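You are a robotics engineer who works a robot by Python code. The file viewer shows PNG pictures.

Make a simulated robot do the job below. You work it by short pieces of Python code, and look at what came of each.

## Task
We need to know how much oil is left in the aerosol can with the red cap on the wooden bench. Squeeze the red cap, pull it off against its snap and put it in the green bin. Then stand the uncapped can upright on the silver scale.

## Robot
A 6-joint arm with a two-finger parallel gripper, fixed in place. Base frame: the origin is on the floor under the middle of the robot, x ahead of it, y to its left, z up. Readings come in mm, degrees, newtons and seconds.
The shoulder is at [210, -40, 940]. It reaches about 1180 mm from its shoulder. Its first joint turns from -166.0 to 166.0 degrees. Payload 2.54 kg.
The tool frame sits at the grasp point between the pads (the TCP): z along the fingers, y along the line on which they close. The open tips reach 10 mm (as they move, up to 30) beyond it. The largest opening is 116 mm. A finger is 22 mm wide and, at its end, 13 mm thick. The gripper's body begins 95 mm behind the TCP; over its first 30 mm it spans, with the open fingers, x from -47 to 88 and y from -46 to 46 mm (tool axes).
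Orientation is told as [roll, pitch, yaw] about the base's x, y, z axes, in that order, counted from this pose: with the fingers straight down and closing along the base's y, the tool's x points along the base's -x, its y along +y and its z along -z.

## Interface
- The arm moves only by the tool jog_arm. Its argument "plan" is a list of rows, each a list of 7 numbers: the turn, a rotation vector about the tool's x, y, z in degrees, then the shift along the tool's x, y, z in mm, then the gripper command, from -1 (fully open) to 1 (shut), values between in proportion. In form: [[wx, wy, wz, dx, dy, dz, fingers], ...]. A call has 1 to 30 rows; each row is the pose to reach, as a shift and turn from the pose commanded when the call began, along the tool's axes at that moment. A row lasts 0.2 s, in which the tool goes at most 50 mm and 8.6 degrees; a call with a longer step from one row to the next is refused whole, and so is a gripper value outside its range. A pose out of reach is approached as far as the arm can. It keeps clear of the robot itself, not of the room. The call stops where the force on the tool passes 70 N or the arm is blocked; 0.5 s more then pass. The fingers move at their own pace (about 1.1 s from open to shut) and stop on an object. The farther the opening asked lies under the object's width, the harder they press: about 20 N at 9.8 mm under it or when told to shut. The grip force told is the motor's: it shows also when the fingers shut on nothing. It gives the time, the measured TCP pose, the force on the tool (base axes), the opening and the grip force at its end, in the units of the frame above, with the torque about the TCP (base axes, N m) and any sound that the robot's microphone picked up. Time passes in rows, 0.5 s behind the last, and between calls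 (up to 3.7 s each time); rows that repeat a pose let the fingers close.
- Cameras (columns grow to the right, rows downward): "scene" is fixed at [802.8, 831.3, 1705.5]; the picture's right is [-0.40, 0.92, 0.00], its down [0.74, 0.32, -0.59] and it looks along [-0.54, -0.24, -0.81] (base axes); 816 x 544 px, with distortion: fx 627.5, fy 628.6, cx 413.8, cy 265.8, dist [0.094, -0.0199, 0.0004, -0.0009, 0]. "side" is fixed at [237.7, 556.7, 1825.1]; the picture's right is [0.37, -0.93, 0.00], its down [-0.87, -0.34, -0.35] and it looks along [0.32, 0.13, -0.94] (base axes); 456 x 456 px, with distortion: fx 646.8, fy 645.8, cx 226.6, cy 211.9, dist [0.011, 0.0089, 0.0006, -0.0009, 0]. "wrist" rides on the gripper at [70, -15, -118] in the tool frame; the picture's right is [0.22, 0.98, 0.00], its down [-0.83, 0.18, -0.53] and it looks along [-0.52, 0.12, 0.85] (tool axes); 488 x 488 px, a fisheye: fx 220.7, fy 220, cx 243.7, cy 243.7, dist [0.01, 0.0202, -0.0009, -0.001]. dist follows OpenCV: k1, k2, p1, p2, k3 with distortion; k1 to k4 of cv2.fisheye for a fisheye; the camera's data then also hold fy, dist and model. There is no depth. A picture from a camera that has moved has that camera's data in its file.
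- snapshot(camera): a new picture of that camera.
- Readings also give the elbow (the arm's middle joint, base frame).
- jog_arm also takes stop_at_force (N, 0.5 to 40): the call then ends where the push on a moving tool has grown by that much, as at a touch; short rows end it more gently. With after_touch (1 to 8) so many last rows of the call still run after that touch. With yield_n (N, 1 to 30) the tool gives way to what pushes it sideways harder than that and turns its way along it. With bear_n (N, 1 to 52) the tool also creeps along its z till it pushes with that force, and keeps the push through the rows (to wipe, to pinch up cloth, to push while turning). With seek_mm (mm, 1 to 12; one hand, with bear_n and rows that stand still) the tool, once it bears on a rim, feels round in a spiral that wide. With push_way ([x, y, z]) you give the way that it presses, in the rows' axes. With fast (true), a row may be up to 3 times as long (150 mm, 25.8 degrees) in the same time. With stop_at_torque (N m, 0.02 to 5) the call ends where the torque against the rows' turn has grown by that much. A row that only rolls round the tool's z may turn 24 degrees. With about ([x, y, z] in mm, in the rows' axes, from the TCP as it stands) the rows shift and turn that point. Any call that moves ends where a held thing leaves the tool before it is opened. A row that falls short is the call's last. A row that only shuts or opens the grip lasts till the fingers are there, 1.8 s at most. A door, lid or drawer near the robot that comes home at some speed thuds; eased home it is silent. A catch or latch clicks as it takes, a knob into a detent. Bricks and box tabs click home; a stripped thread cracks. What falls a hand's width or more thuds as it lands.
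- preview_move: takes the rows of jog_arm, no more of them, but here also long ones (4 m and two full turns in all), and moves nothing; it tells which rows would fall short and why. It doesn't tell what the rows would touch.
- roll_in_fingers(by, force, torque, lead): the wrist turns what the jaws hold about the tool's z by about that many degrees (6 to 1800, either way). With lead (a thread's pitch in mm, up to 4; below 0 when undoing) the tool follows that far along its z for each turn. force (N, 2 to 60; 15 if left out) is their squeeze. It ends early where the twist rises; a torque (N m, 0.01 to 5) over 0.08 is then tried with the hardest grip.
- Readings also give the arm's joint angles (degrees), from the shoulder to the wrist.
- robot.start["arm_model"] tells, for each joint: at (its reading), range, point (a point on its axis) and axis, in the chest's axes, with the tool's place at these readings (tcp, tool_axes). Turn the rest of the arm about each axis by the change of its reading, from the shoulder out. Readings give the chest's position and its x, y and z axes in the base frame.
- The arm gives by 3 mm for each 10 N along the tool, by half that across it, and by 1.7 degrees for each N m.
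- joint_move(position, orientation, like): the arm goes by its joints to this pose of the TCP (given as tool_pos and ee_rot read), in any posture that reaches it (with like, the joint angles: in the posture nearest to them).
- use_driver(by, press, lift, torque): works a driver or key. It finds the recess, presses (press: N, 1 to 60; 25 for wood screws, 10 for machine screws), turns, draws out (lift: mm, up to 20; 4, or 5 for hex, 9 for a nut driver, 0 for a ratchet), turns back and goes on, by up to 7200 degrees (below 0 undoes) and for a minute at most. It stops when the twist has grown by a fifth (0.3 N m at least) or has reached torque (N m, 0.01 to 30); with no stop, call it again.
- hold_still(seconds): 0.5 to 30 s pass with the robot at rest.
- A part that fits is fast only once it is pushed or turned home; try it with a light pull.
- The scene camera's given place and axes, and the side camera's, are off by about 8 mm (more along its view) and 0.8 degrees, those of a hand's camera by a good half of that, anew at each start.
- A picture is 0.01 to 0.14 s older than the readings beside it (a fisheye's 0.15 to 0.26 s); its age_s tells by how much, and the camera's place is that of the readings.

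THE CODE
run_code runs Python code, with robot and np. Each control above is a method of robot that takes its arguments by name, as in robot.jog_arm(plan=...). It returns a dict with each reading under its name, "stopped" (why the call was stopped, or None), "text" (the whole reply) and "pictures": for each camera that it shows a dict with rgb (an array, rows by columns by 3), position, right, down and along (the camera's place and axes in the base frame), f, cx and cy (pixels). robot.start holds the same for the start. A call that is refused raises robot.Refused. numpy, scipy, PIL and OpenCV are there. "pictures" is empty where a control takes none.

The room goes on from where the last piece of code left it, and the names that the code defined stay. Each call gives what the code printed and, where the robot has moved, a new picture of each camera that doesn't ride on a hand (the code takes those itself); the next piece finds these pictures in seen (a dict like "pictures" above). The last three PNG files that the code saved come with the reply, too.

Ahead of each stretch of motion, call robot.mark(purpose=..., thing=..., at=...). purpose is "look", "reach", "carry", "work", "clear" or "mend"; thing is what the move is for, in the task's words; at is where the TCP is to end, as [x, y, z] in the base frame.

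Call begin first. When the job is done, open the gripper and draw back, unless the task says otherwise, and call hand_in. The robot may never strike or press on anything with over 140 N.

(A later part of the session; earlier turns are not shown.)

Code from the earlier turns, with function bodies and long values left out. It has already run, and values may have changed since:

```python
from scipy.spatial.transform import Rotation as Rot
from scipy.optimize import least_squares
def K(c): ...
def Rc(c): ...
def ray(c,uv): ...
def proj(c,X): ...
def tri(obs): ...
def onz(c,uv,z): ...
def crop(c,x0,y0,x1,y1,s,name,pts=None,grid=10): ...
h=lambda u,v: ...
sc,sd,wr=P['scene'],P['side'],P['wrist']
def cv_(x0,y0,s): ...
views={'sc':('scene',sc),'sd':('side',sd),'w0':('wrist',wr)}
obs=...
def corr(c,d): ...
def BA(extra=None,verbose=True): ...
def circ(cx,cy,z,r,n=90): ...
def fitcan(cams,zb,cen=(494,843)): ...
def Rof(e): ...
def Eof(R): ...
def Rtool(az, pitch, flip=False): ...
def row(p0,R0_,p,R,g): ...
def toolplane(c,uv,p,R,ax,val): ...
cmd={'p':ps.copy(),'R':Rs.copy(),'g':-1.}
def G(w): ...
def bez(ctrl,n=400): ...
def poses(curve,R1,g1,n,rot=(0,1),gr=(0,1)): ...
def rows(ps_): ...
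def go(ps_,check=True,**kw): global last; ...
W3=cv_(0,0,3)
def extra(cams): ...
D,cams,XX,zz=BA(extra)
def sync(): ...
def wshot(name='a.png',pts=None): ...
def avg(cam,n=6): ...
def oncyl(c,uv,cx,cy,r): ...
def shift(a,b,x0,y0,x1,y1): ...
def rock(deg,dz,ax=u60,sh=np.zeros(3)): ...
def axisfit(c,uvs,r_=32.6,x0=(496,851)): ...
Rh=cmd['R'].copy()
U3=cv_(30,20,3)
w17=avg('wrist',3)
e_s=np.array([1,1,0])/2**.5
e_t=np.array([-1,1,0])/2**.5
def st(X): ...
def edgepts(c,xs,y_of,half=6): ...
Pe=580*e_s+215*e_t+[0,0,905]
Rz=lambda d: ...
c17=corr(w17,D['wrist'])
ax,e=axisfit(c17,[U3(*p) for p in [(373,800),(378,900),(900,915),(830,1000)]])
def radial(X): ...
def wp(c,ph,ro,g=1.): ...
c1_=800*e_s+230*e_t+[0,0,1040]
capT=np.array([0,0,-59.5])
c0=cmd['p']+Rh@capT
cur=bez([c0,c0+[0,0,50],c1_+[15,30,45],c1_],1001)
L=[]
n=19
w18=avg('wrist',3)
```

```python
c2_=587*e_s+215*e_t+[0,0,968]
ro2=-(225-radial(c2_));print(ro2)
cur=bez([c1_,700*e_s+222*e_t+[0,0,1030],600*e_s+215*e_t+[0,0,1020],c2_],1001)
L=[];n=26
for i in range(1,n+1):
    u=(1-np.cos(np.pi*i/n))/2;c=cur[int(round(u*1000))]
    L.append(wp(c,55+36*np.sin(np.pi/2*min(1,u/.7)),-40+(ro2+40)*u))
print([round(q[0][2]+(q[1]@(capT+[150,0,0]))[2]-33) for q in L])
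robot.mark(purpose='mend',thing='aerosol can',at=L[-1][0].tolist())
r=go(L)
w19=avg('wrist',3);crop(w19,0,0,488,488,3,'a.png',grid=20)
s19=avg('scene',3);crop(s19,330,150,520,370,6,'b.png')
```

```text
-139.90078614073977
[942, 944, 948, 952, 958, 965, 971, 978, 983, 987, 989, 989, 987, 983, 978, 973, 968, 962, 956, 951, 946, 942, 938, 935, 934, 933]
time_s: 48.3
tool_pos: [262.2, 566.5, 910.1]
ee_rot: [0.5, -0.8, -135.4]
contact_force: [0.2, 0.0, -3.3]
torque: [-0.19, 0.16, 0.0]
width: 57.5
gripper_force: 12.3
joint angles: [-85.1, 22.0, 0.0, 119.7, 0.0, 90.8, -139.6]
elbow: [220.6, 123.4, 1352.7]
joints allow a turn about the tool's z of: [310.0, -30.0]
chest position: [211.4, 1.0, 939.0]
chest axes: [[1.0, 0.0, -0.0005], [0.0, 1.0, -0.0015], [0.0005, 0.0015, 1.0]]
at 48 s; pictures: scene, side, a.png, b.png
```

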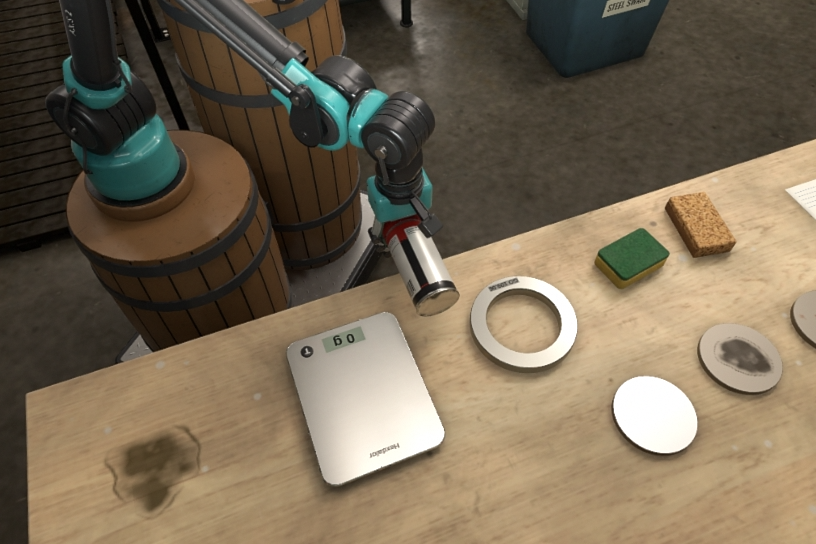

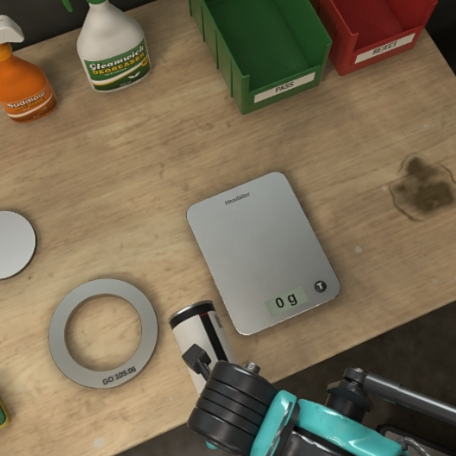

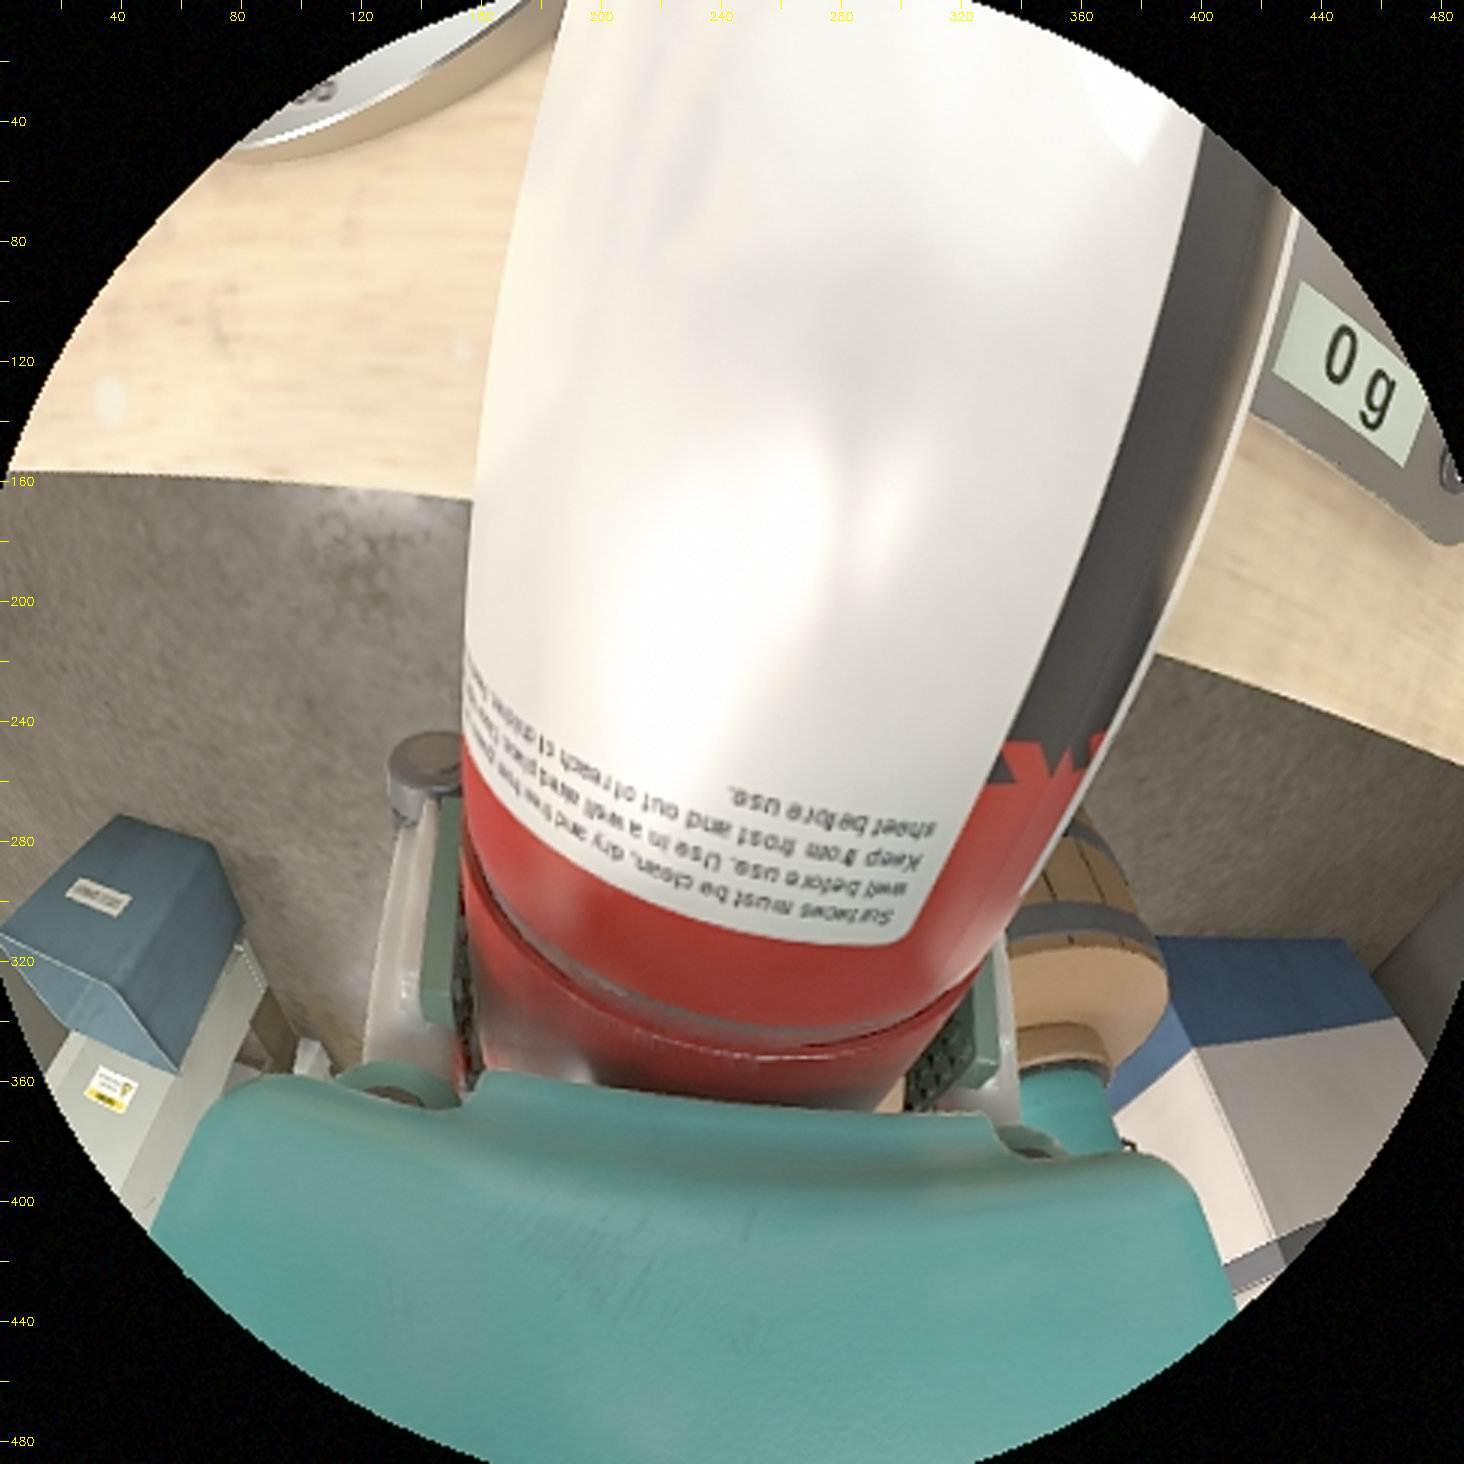

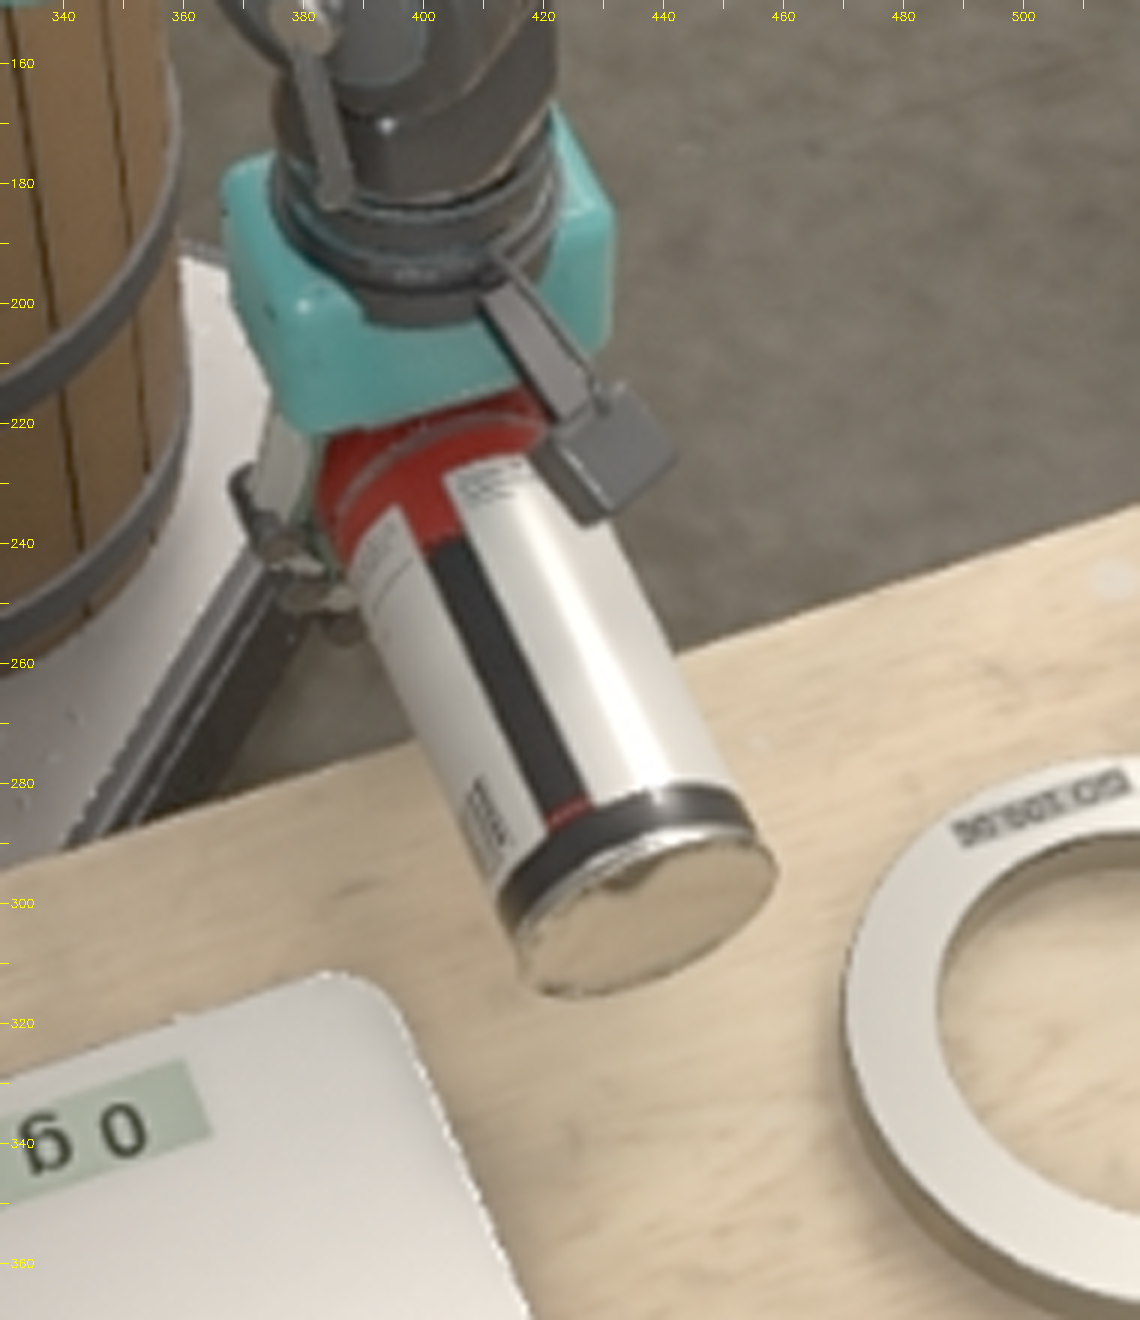

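```python
p19=np.array(last['tool_pos']);R19=Rof(last['ee_rot'])
views['w19']=('wrist',w19)
obs['s3'][1]['w19']=W3(109,400);obs['s7'][1]['w19']=W3(464,350);obs['zero'][1]['w19']=W3(1340,355)
D,cams,XX,zz=BA(extra,verbose=False);print(D,zz,{k:proj(cams['w19'],XX[k])[0]-obs[k][1]['w19'] for k in ('s3','s7','zero')})
c19=cams['w19']
for p in [(100,471),(300,482),(460,499),(1165,656),(1350,720)]: print('edge',st(onz(c19,W3(*p),zz[0])))
for p in edgepts(sc,[300,380,460,540],lambda x:394-(x-26)*254/790): print('sc',st(onz(cams['sc'],p,zz[0])))
Y6=cv_(330,150,6)
def cylfit(L,x0,r_=32.3):
    # axis: t,z at s=610 and slopes
    def res(x):
        o=[];P0=610*e_s+x[0]*e_t+[0,0,x[1]];a=e_s+x[2]*e_t+[0,0,x[3]]
        for c,p in L:
            n=np.cross(a,ray(c,p));n/=np.linalg.norm(n);o.append(abs(n@(P0-c['position']))-r_)
        return o
    s=least_squares(res,x0);return s.x,s.fun
x,e=cylfit([(c19,W3(*p)) for p in [(564,20),(510,250),(473,500),(463,700),(1290,250),(1225,490),(1150,665),(1050,860)]]+[(cams['sc'],Y6(*p)) for p in [(420,745),(480,865),(680,655),(730,770)]],[215,968,0,0])
print(x[:2],np.degrees(x[2:]),e,'tcp',st(p19),st(cmd['p']))
def oncylH(c,uv,x,r_):
    P0=610*e_s+x[0]*e_t+[0,0,x[1]];a=e_s+x[2]*e_t+[0,0,x[3]];a=a/np.linalg.norm(a)
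    d=ray(c,uv);o=c['position']-P0;dp=d-a*(d@a);op=o-a*(o@a)
    A_,B_,C_=dp@dp,2*op@dp,op@op-r_*r_;return c['position']+d*(-B_-np.sqrt(B_*B_-4*A_*C_))/2/A_
for p in [(760,1057),(650,1036),(550,972)]: print('cap edge',st(oncylH(c19,W3(*p),x,32.8)))
print('scene seam',st(oncylH(cams['sc'],Y6(420,436),x,32.6)))
```

```text
{'scene': array([-0.4 , -0.28,  0.18, -0.94,  6.97, -6.36]), 'side': array([-0.44, -0.38,  0.15, -3.7 ,  6.14, -7.84]), 'wrist': array([ 0.  ,  0.06, -0.19,  1.77,  1.7 , -0.34])} [879.04 897.44] {'s3': array([ 0.18, -0.39]), 's7': array([-0.19,  0.  ]), 'zero': array([0.11, 0.32])}
edge [611.34 407.24 879.04]
edge [611.62 329.37 879.04]
edge [611.64 283.62 879.04]
edge [612.5   89.35 879.04]
edge [613.56 -16.38 879.04]
sc [612.02  37.38 879.04]
sc [611.75 168.99 879.04]
sc [612.49 308.52 879.04]
sc [612.61 455.86 879.04]
[214.99 968.4 ] [ 0.56 -3.15] [-0.6  -0.4  -0.03  0.1  -0.03  0.26 -0.09 -0.08  0.33 -0.74  1.2  -0.63] tcp [585.98 215.17 910.1 ] [586.21 214.33 908.51]
cap edge [ 607.61  214.93 1001.38]
cap edge [ 606.94  223.99 1000.14]
cap edge [607.83 233.04 995.93]
scene seam [ 609.15  206.61 1000.01]
at 48 s; pictures: none, as the robot has not moved
```

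```python
Re=cmd['R'].copy();sync();cmd['R']=Re
q=cmd['p']+4*e_s;q[2]=861
robot.mark(purpose='mend',thing='aerosol can',at=(q-[0,0,9]).tolist())
r=go(poses(bez([cmd['p'],q]),Re,1.,5))
r=go([(q-[0,0,d],Re,1.) for d in (3,6,8,10,12,14)],stop_at_force=8)
w20=avg('wrist',3);crop(w20,0,0,488,488,3,'a.png',grid=20)
s20=avg('scene',3);crop(s20,330,150,520,370,6,'b.png')
```

```text
time_s: 49.9
tool_pos: [264.0, 568.3, 860.6]
ee_rot: [0.5, -0.3, -135.2]
contact_force: [0.3, -0.1, -1.5]
torque: [-0.02, -0.02, -0.08]
width: 57.5
gripper_force: 12.0
joint angles: [-85.0, 25.8, 0.0, 126.2, -0.1, 90.6, -139.9]
elbow: [226.7, 153.5, 1341.6]
joints allow a turn about the tool's z of: [310.0, -30.0]
chest position: [211.4, 1.0, 939.0]
chest axes: [[1.0, 0.0, -0.0005], [0.0, 1.0, -0.0015], [0.0005, 0.0015, 1.0]]
time_s: 51.6
tool_pos: [263.9, 568.9, 853.5]
ee_rot: [0.6, 0.0, -135.1]
contact_force: [-0.3, 0.1, -2.7]
torque: [-0.09, 0.04, 0.02]
width: 57.5
gripper_force: 12.4
joint angles: [-85.1, 26.2, 0.0, 127.4, -0.4, 90.3, -139.8]
elbow: [229.2, 157.4, 1340.5]
joints allow a turn about the tool's z of: [310.0, -30.0]
chest position: [211.4, 1.0, 939.0]
chest axes: [[1.0, 0.0, -0.0005], [0.0, 1.0, -0.0015], [0.0005, 0.0015, 1.0]]
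stopped in row 6: the force on the tool changed by as much as was asked; the commanded pose now lies on the row's line, as far along as the tool got
at 52 s; pictures: scene, side, a.png, b.png
```

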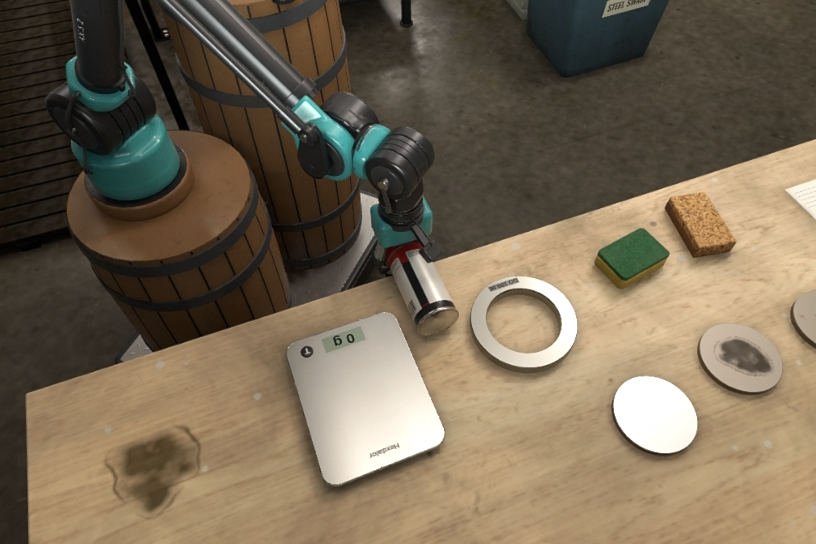

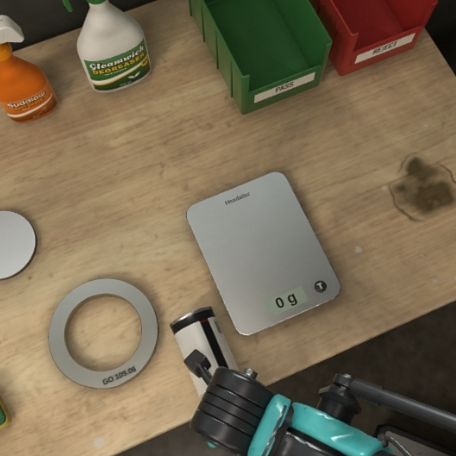

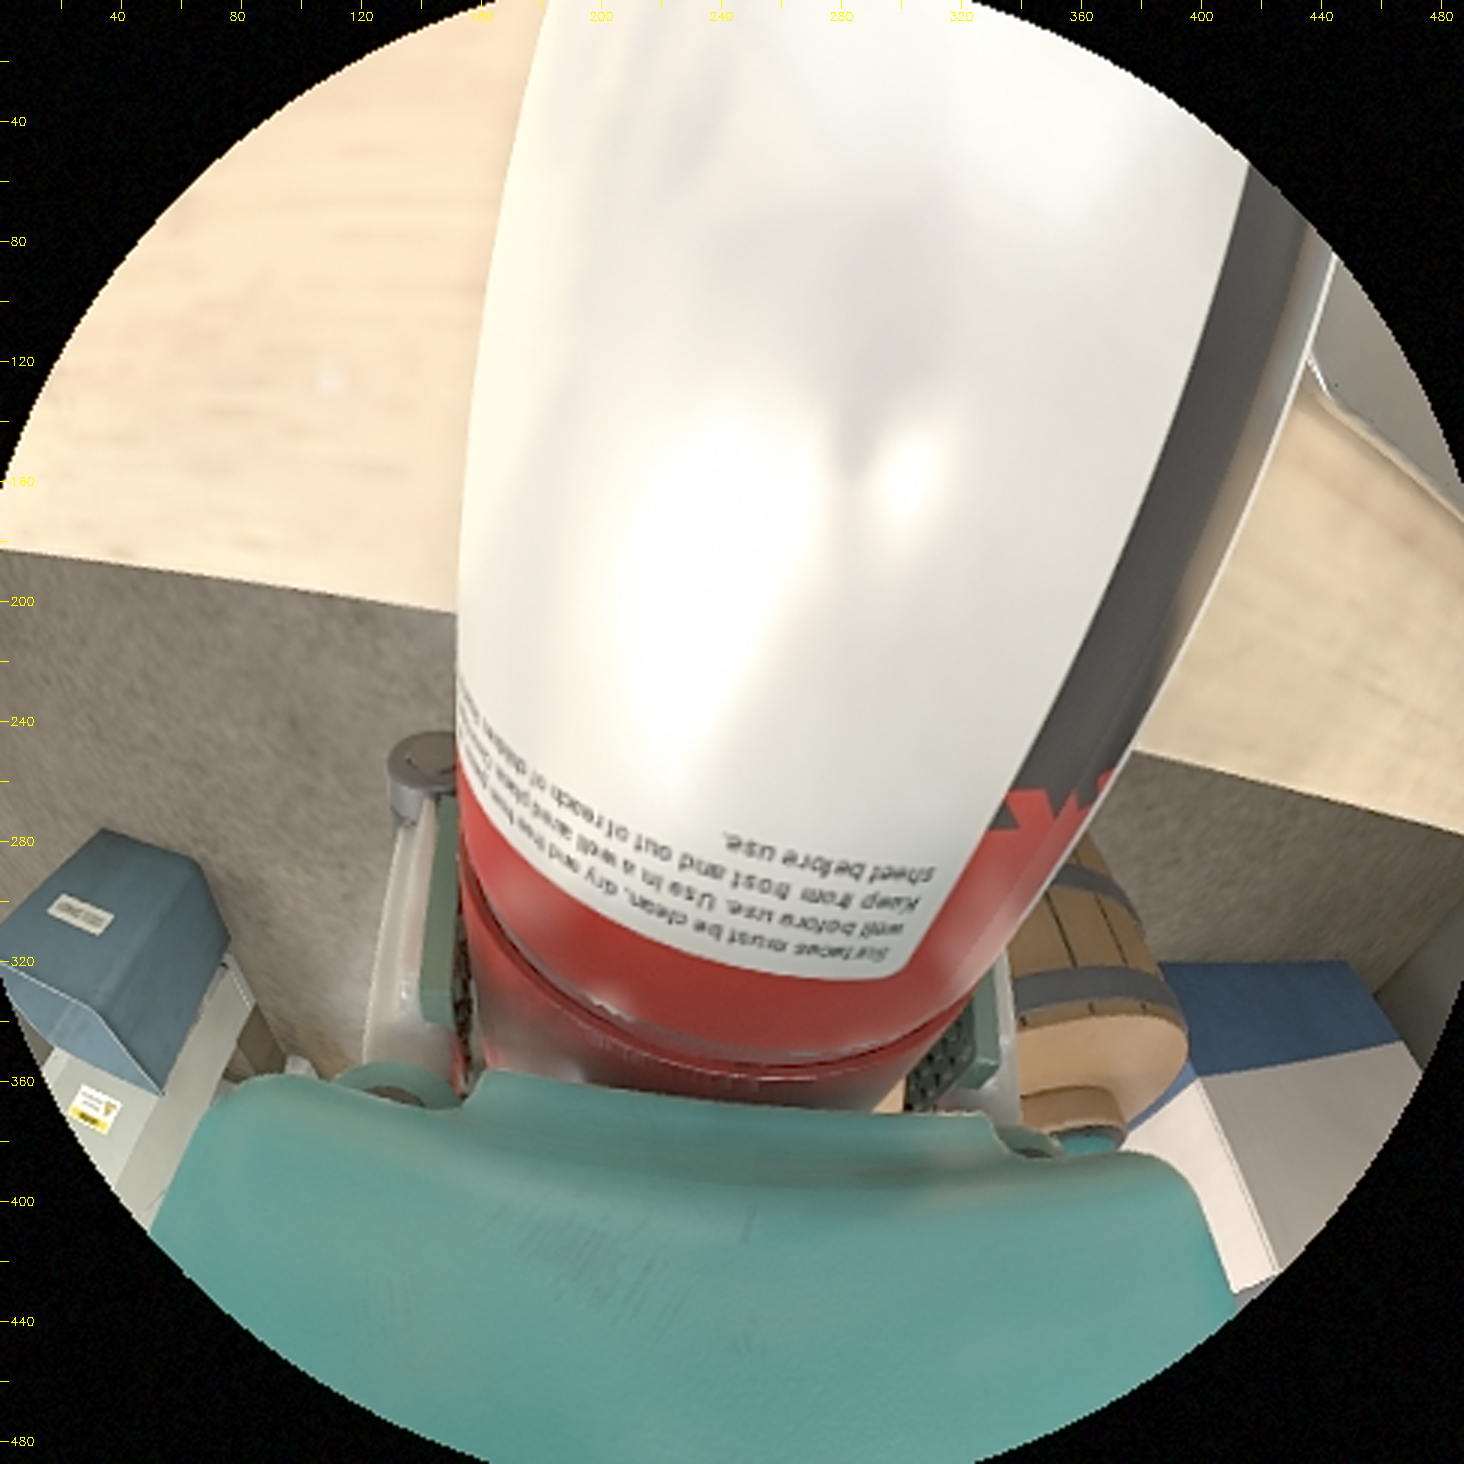

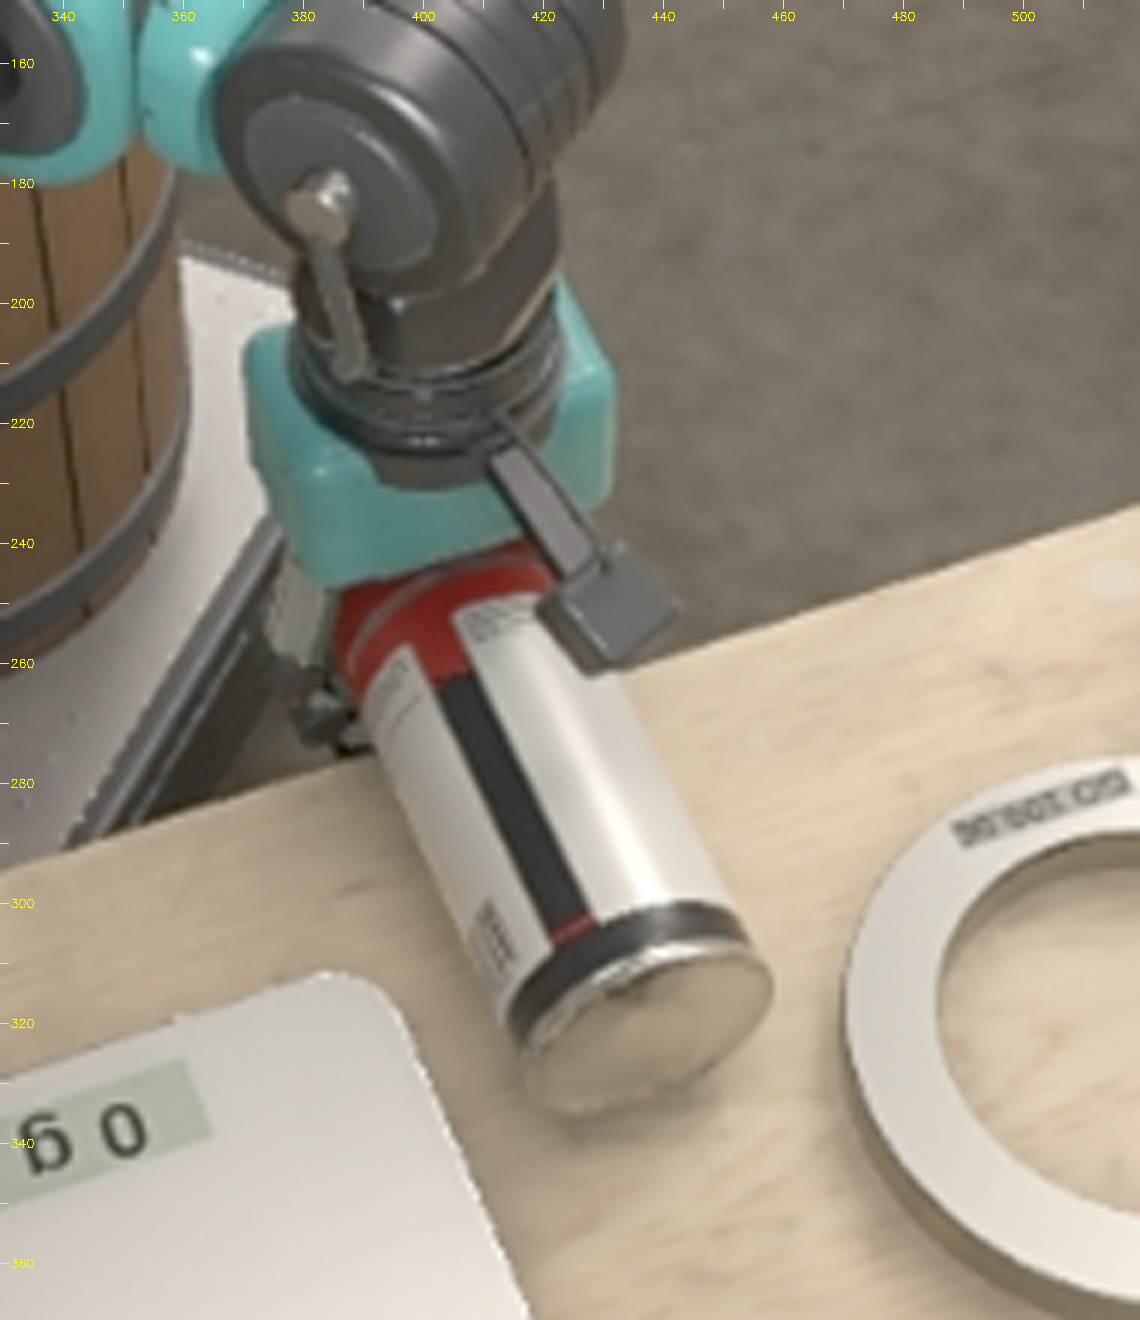

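```python
c20=corr(w20,D['wrist'])
x,e=cylfit([(c20,W3(*p)) for p in [(545,20),(495,250),(465,500),(456,700),(1335,262),(1250,510),(1175,680),(1050,880)]]+[(cams['sc'],Y6(*p)) for p in [(410,820),(490,990),(640,710),(715,870)]],[215,912,0,0])
print(x[:2],np.degrees(x[2:]),e,'tcp',st(cmd['p']))
for p in [(780,1080),(660,1056),(550,988)]: print('cap edge',st(oncylH(c20,W3(*p),x,32.8)))
for p in [(100,561),(300,589),(440,611),(1150,752),(1350,804)]: print('edge',st(onz(c20,W3(*p),zz[0])))
```

```text
[217.37 913.37] [-0.51 -0.35] [ 0.61  0.37  0.07  0.01 -0.09 -0.06  0.24 -0.19  0.69 -0.51 -0.04 -0.89] tcp [588.88 215.67 853.5 ]
cap edge [608.36 214.7  946.07]
cap edge [609.04 224.91 945.31]
cap edge [610.48 234.62 941.27]
edge [612.23 345.73 879.04]
edge [612.27 294.11 879.04]
edge [612.29 267.13 879.04]
edge [612.79 134.5  879.04]
edge [612.37  53.15 879.04]
at 52 s; pictures: none, as the robot has not moved
```

```python
cmd['R']=Re;q0=cmd['p']+2*e_s
robot.mark(purpose='work',thing='red cap',at=(q0-[0,0,2]).tolist())
r=go([(q0-[0,0,d],Re,1.) for d in (0,3,6,9)])
def look(n=2):
    w=avg('wrist',n);crop(w,0,0,488,488,2,'a.png',grid=20)
    s=avg('scene',n);crop(s,330,150,520,370,5,'b.png');return w,s
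w21,s21=look()
```

```text
time_s: 52.6
tool_pos: [266.6, 571.3, 852.8]
ee_rot: [0.5, 0.0, -135.0]
contact_force: [-1.0, 0.5, 20.6]
torque: [0.19, -0.22, 0.06]
width: 57.9
gripper_force: 11.9
joint angles: [-84.9, 26.6, 0.0, 127.4, -0.3, 90.2, -140.1]
elbow: [229.4, 161.0, 1339.1]
joints allow a turn about the tool's z of: [310.0, -30.0]
chest position: [209.1, -0.3, 938.8]
chest axes: [[1.0, 0.0, -0.0002], [0.0, 1.0, -0.0006], [0.0002, 0.0006, 1.0]]
at 53 s; pictures: scene, side, a.png, b.png
```

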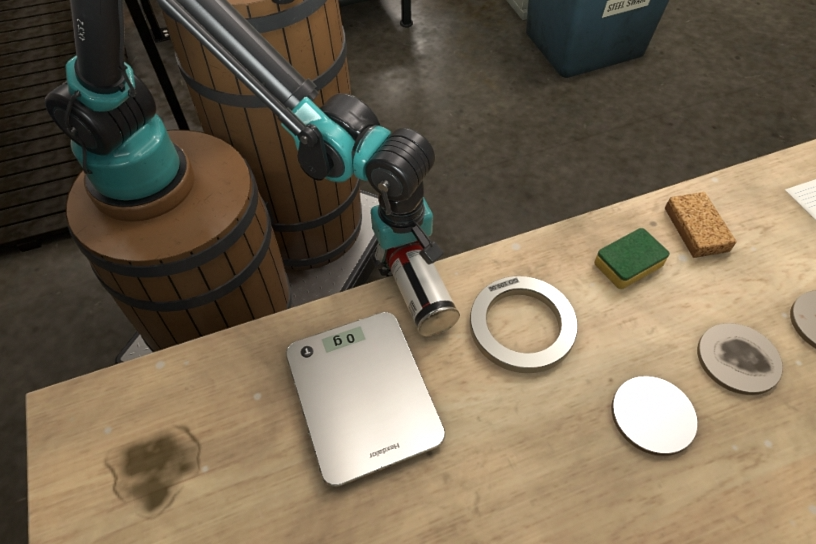

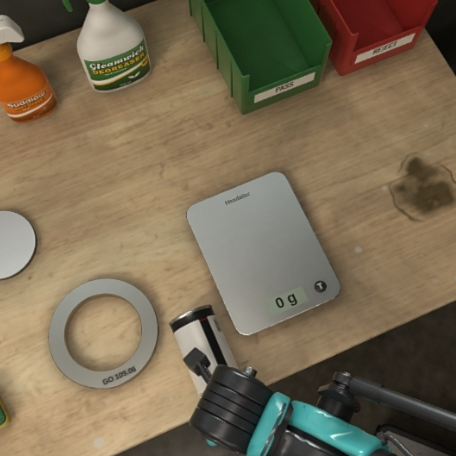

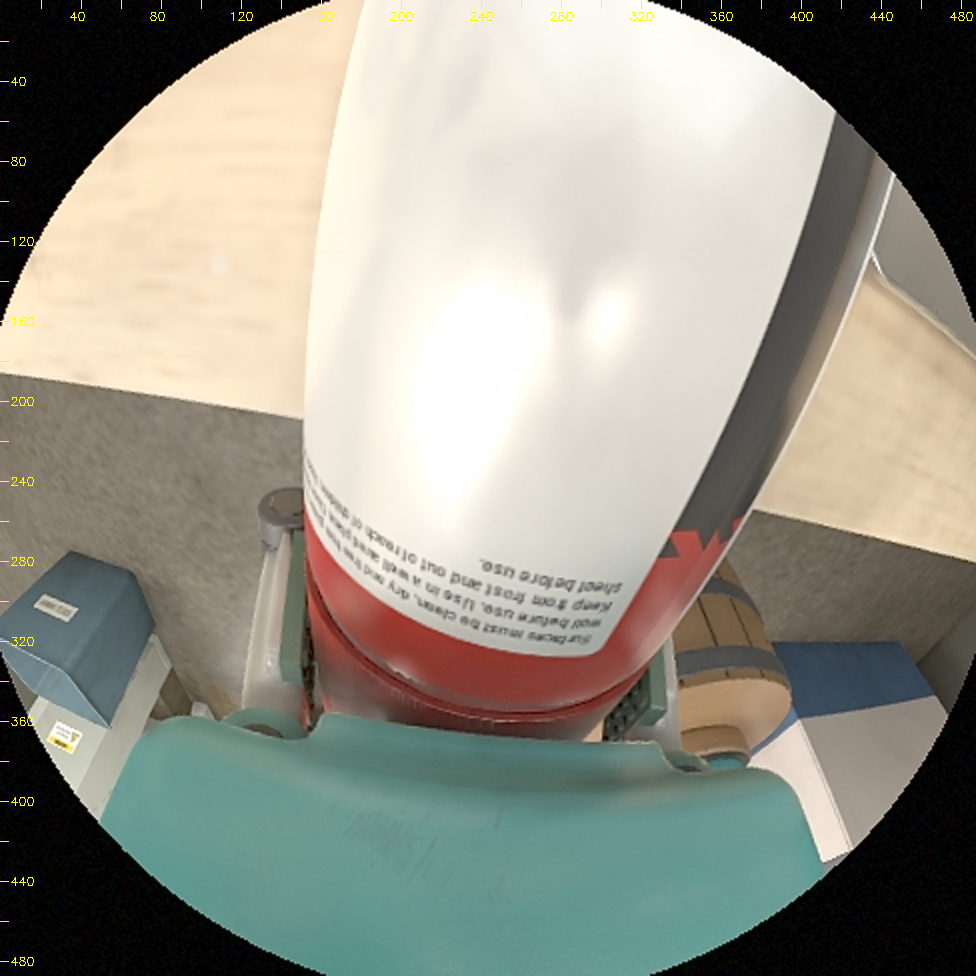

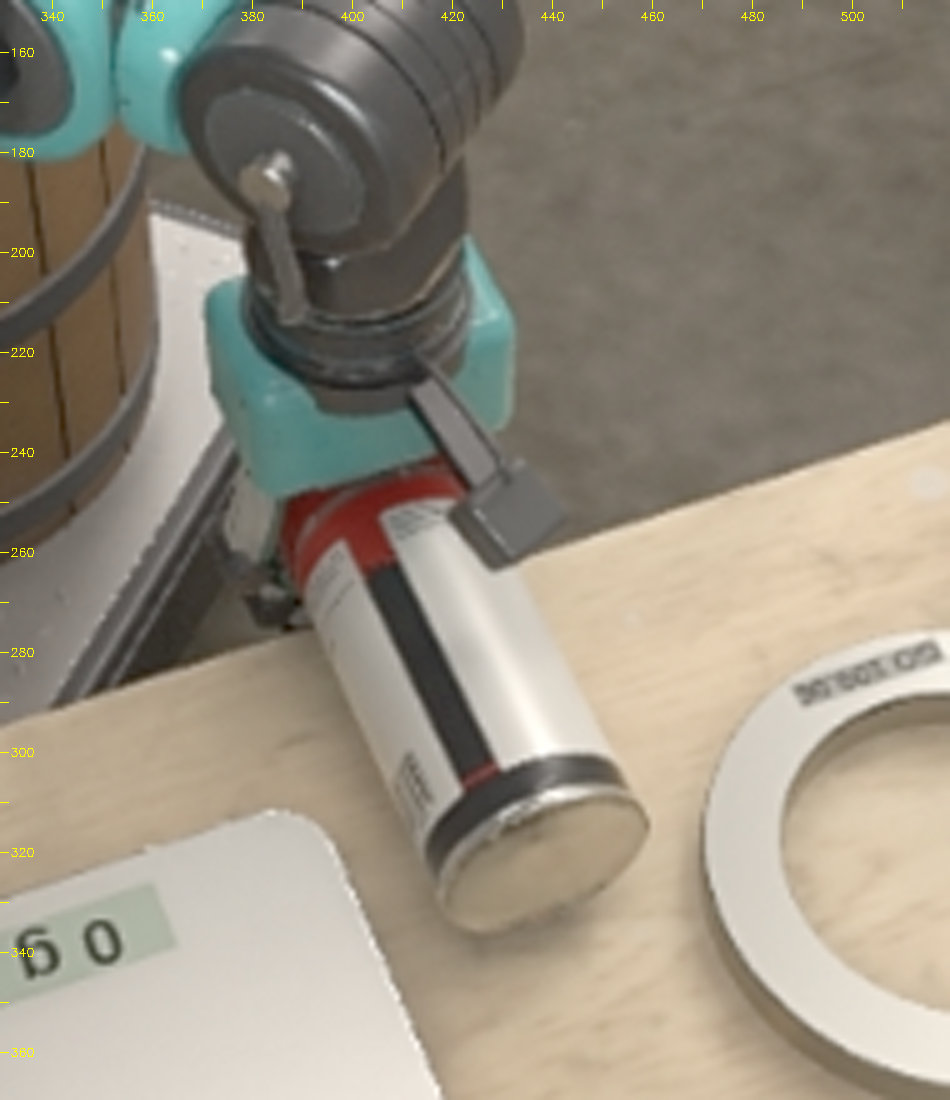

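```python
q1=cmd['p'].copy()
robot.mark(purpose='work',thing='red cap',at=(np.array(last['tool_pos'])-6*e_s).tolist())
r=go([(q1-d*e_s,Re,1.) for d in (1.5,3,4.5,6)])
print(st(np.array(last['tool_pos'])),st(np.array(last['contact_force'])))
w22,s22=look()
```

```text
time_s: 53.6
tool_pos: [262.5, 565.2, 849.8]
ee_rot: [0.1, 0.0, -135.1]
contact_force: [0.3, -0.4, 17.1]
torque: [0.23, -0.12, -0.02]
width: 58.6
gripper_force: 12.1
joint angles: [-85.1, 26.2, 0.0, 128.1, -0.1, 90.1, -139.8]
elbow: [226.1, 154.5, 1342.8]
joints allow a turn about the tool's z of: [310.0, -30.0]
chest position: [209.2, -0.3, 938.8]
chest axes: [[1.0, 0.0, -0.0003], [0.0, 1.0, -0.0007], [0.0003, 0.0007, 1.0]]
heard: pop
[585.27 214.04 849.8 ] [-0.07 -0.49 17.1 ]
at 54 s; pictures: scene, side, a.png, b.png
```

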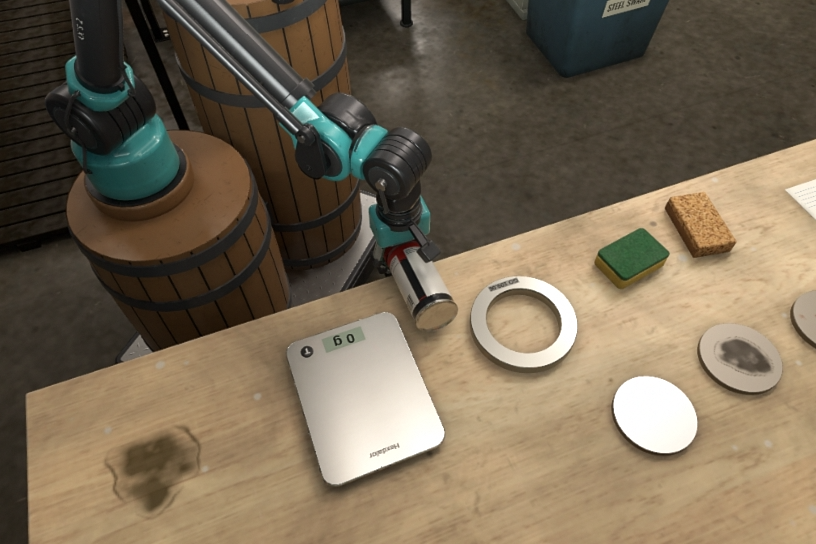

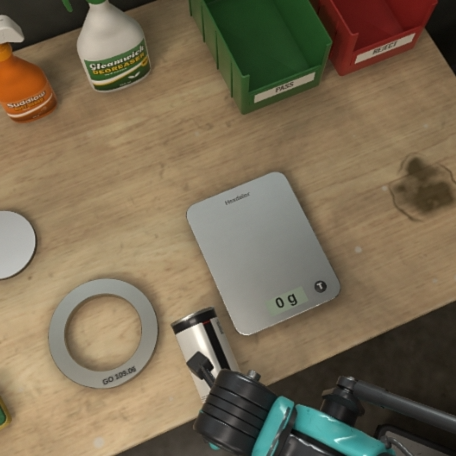

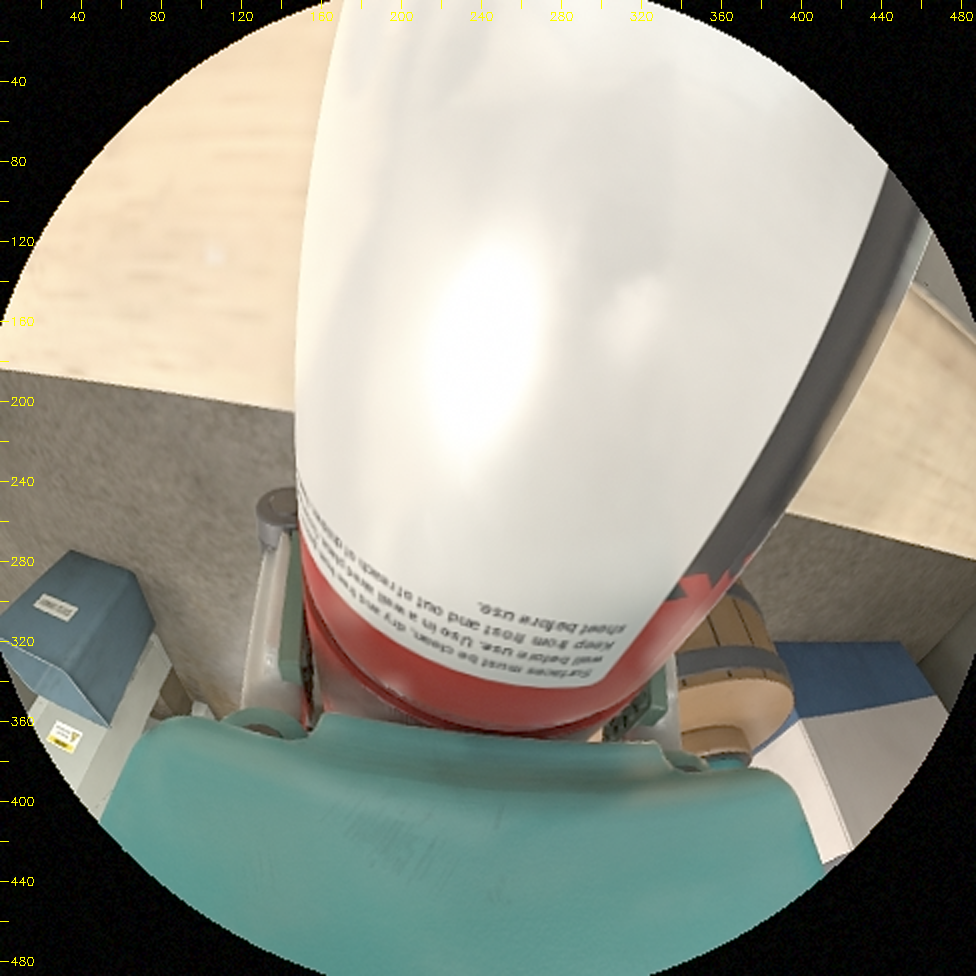

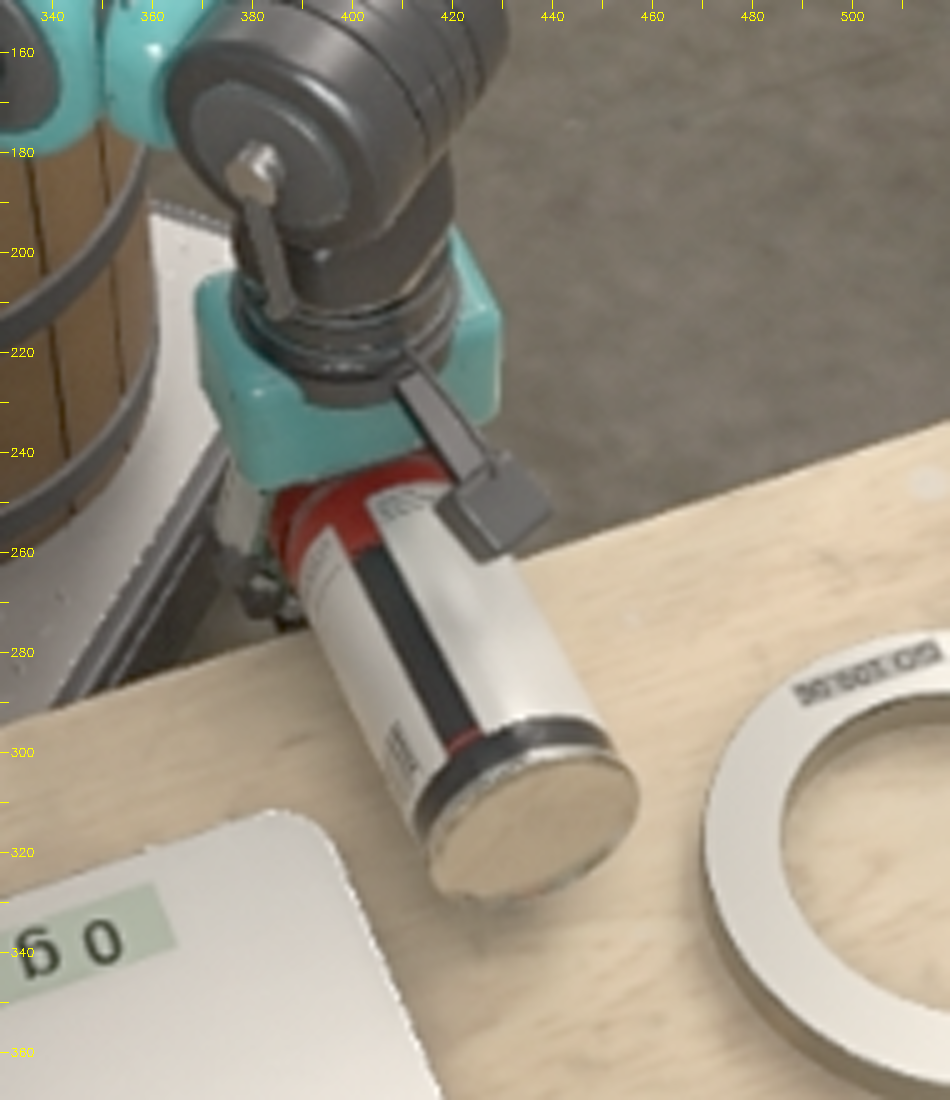

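```python
q1=cmd['p'].copy()
robot.mark(purpose='work',thing='red cap',at=(q1-10*e_s+[0,0,7.5]).tolist())
r=go([(q1-d*e_s+[0,0,z],Re,1.) for d,z in ((0,2),(.5,4),(1.5,6),(3.5,7),(6.5,7.5),(10,7.5))])
print(st(np.array(last['tool_pos'])),st(np.array(last['contact_force'])))
w23,s23=look()
```

```text
time_s: 55.3
tool_pos: [253.2, 558.5, 851.2]
ee_rot: [0.3, -0.5, -135.1]
contact_force: [-0.3, 0.4, 0.6]
torque: [-0.03, -0.05, 0.0]
width: 58.6
gripper_force: 12.1
joint angles: [-85.7, 25.4, 0.0, 128.2, 0.1, 90.5, -139.2]
elbow: [223.9, 155.4, 1343.7]
joints allow a turn about the tool's z of: [310.0, -30.0]
chest position: [210.8, 1.6, 939.2]
chest axes: [[1.0, 0.0, -0.0005], [0.0, 1.0, -0.0014], [0.0005, 0.0014, 1.0]]
[573.96 215.88 851.2 ] [0.07 0.49 0.6 ]
at 55 s; pictures: scene, side, a.png, b.png
```

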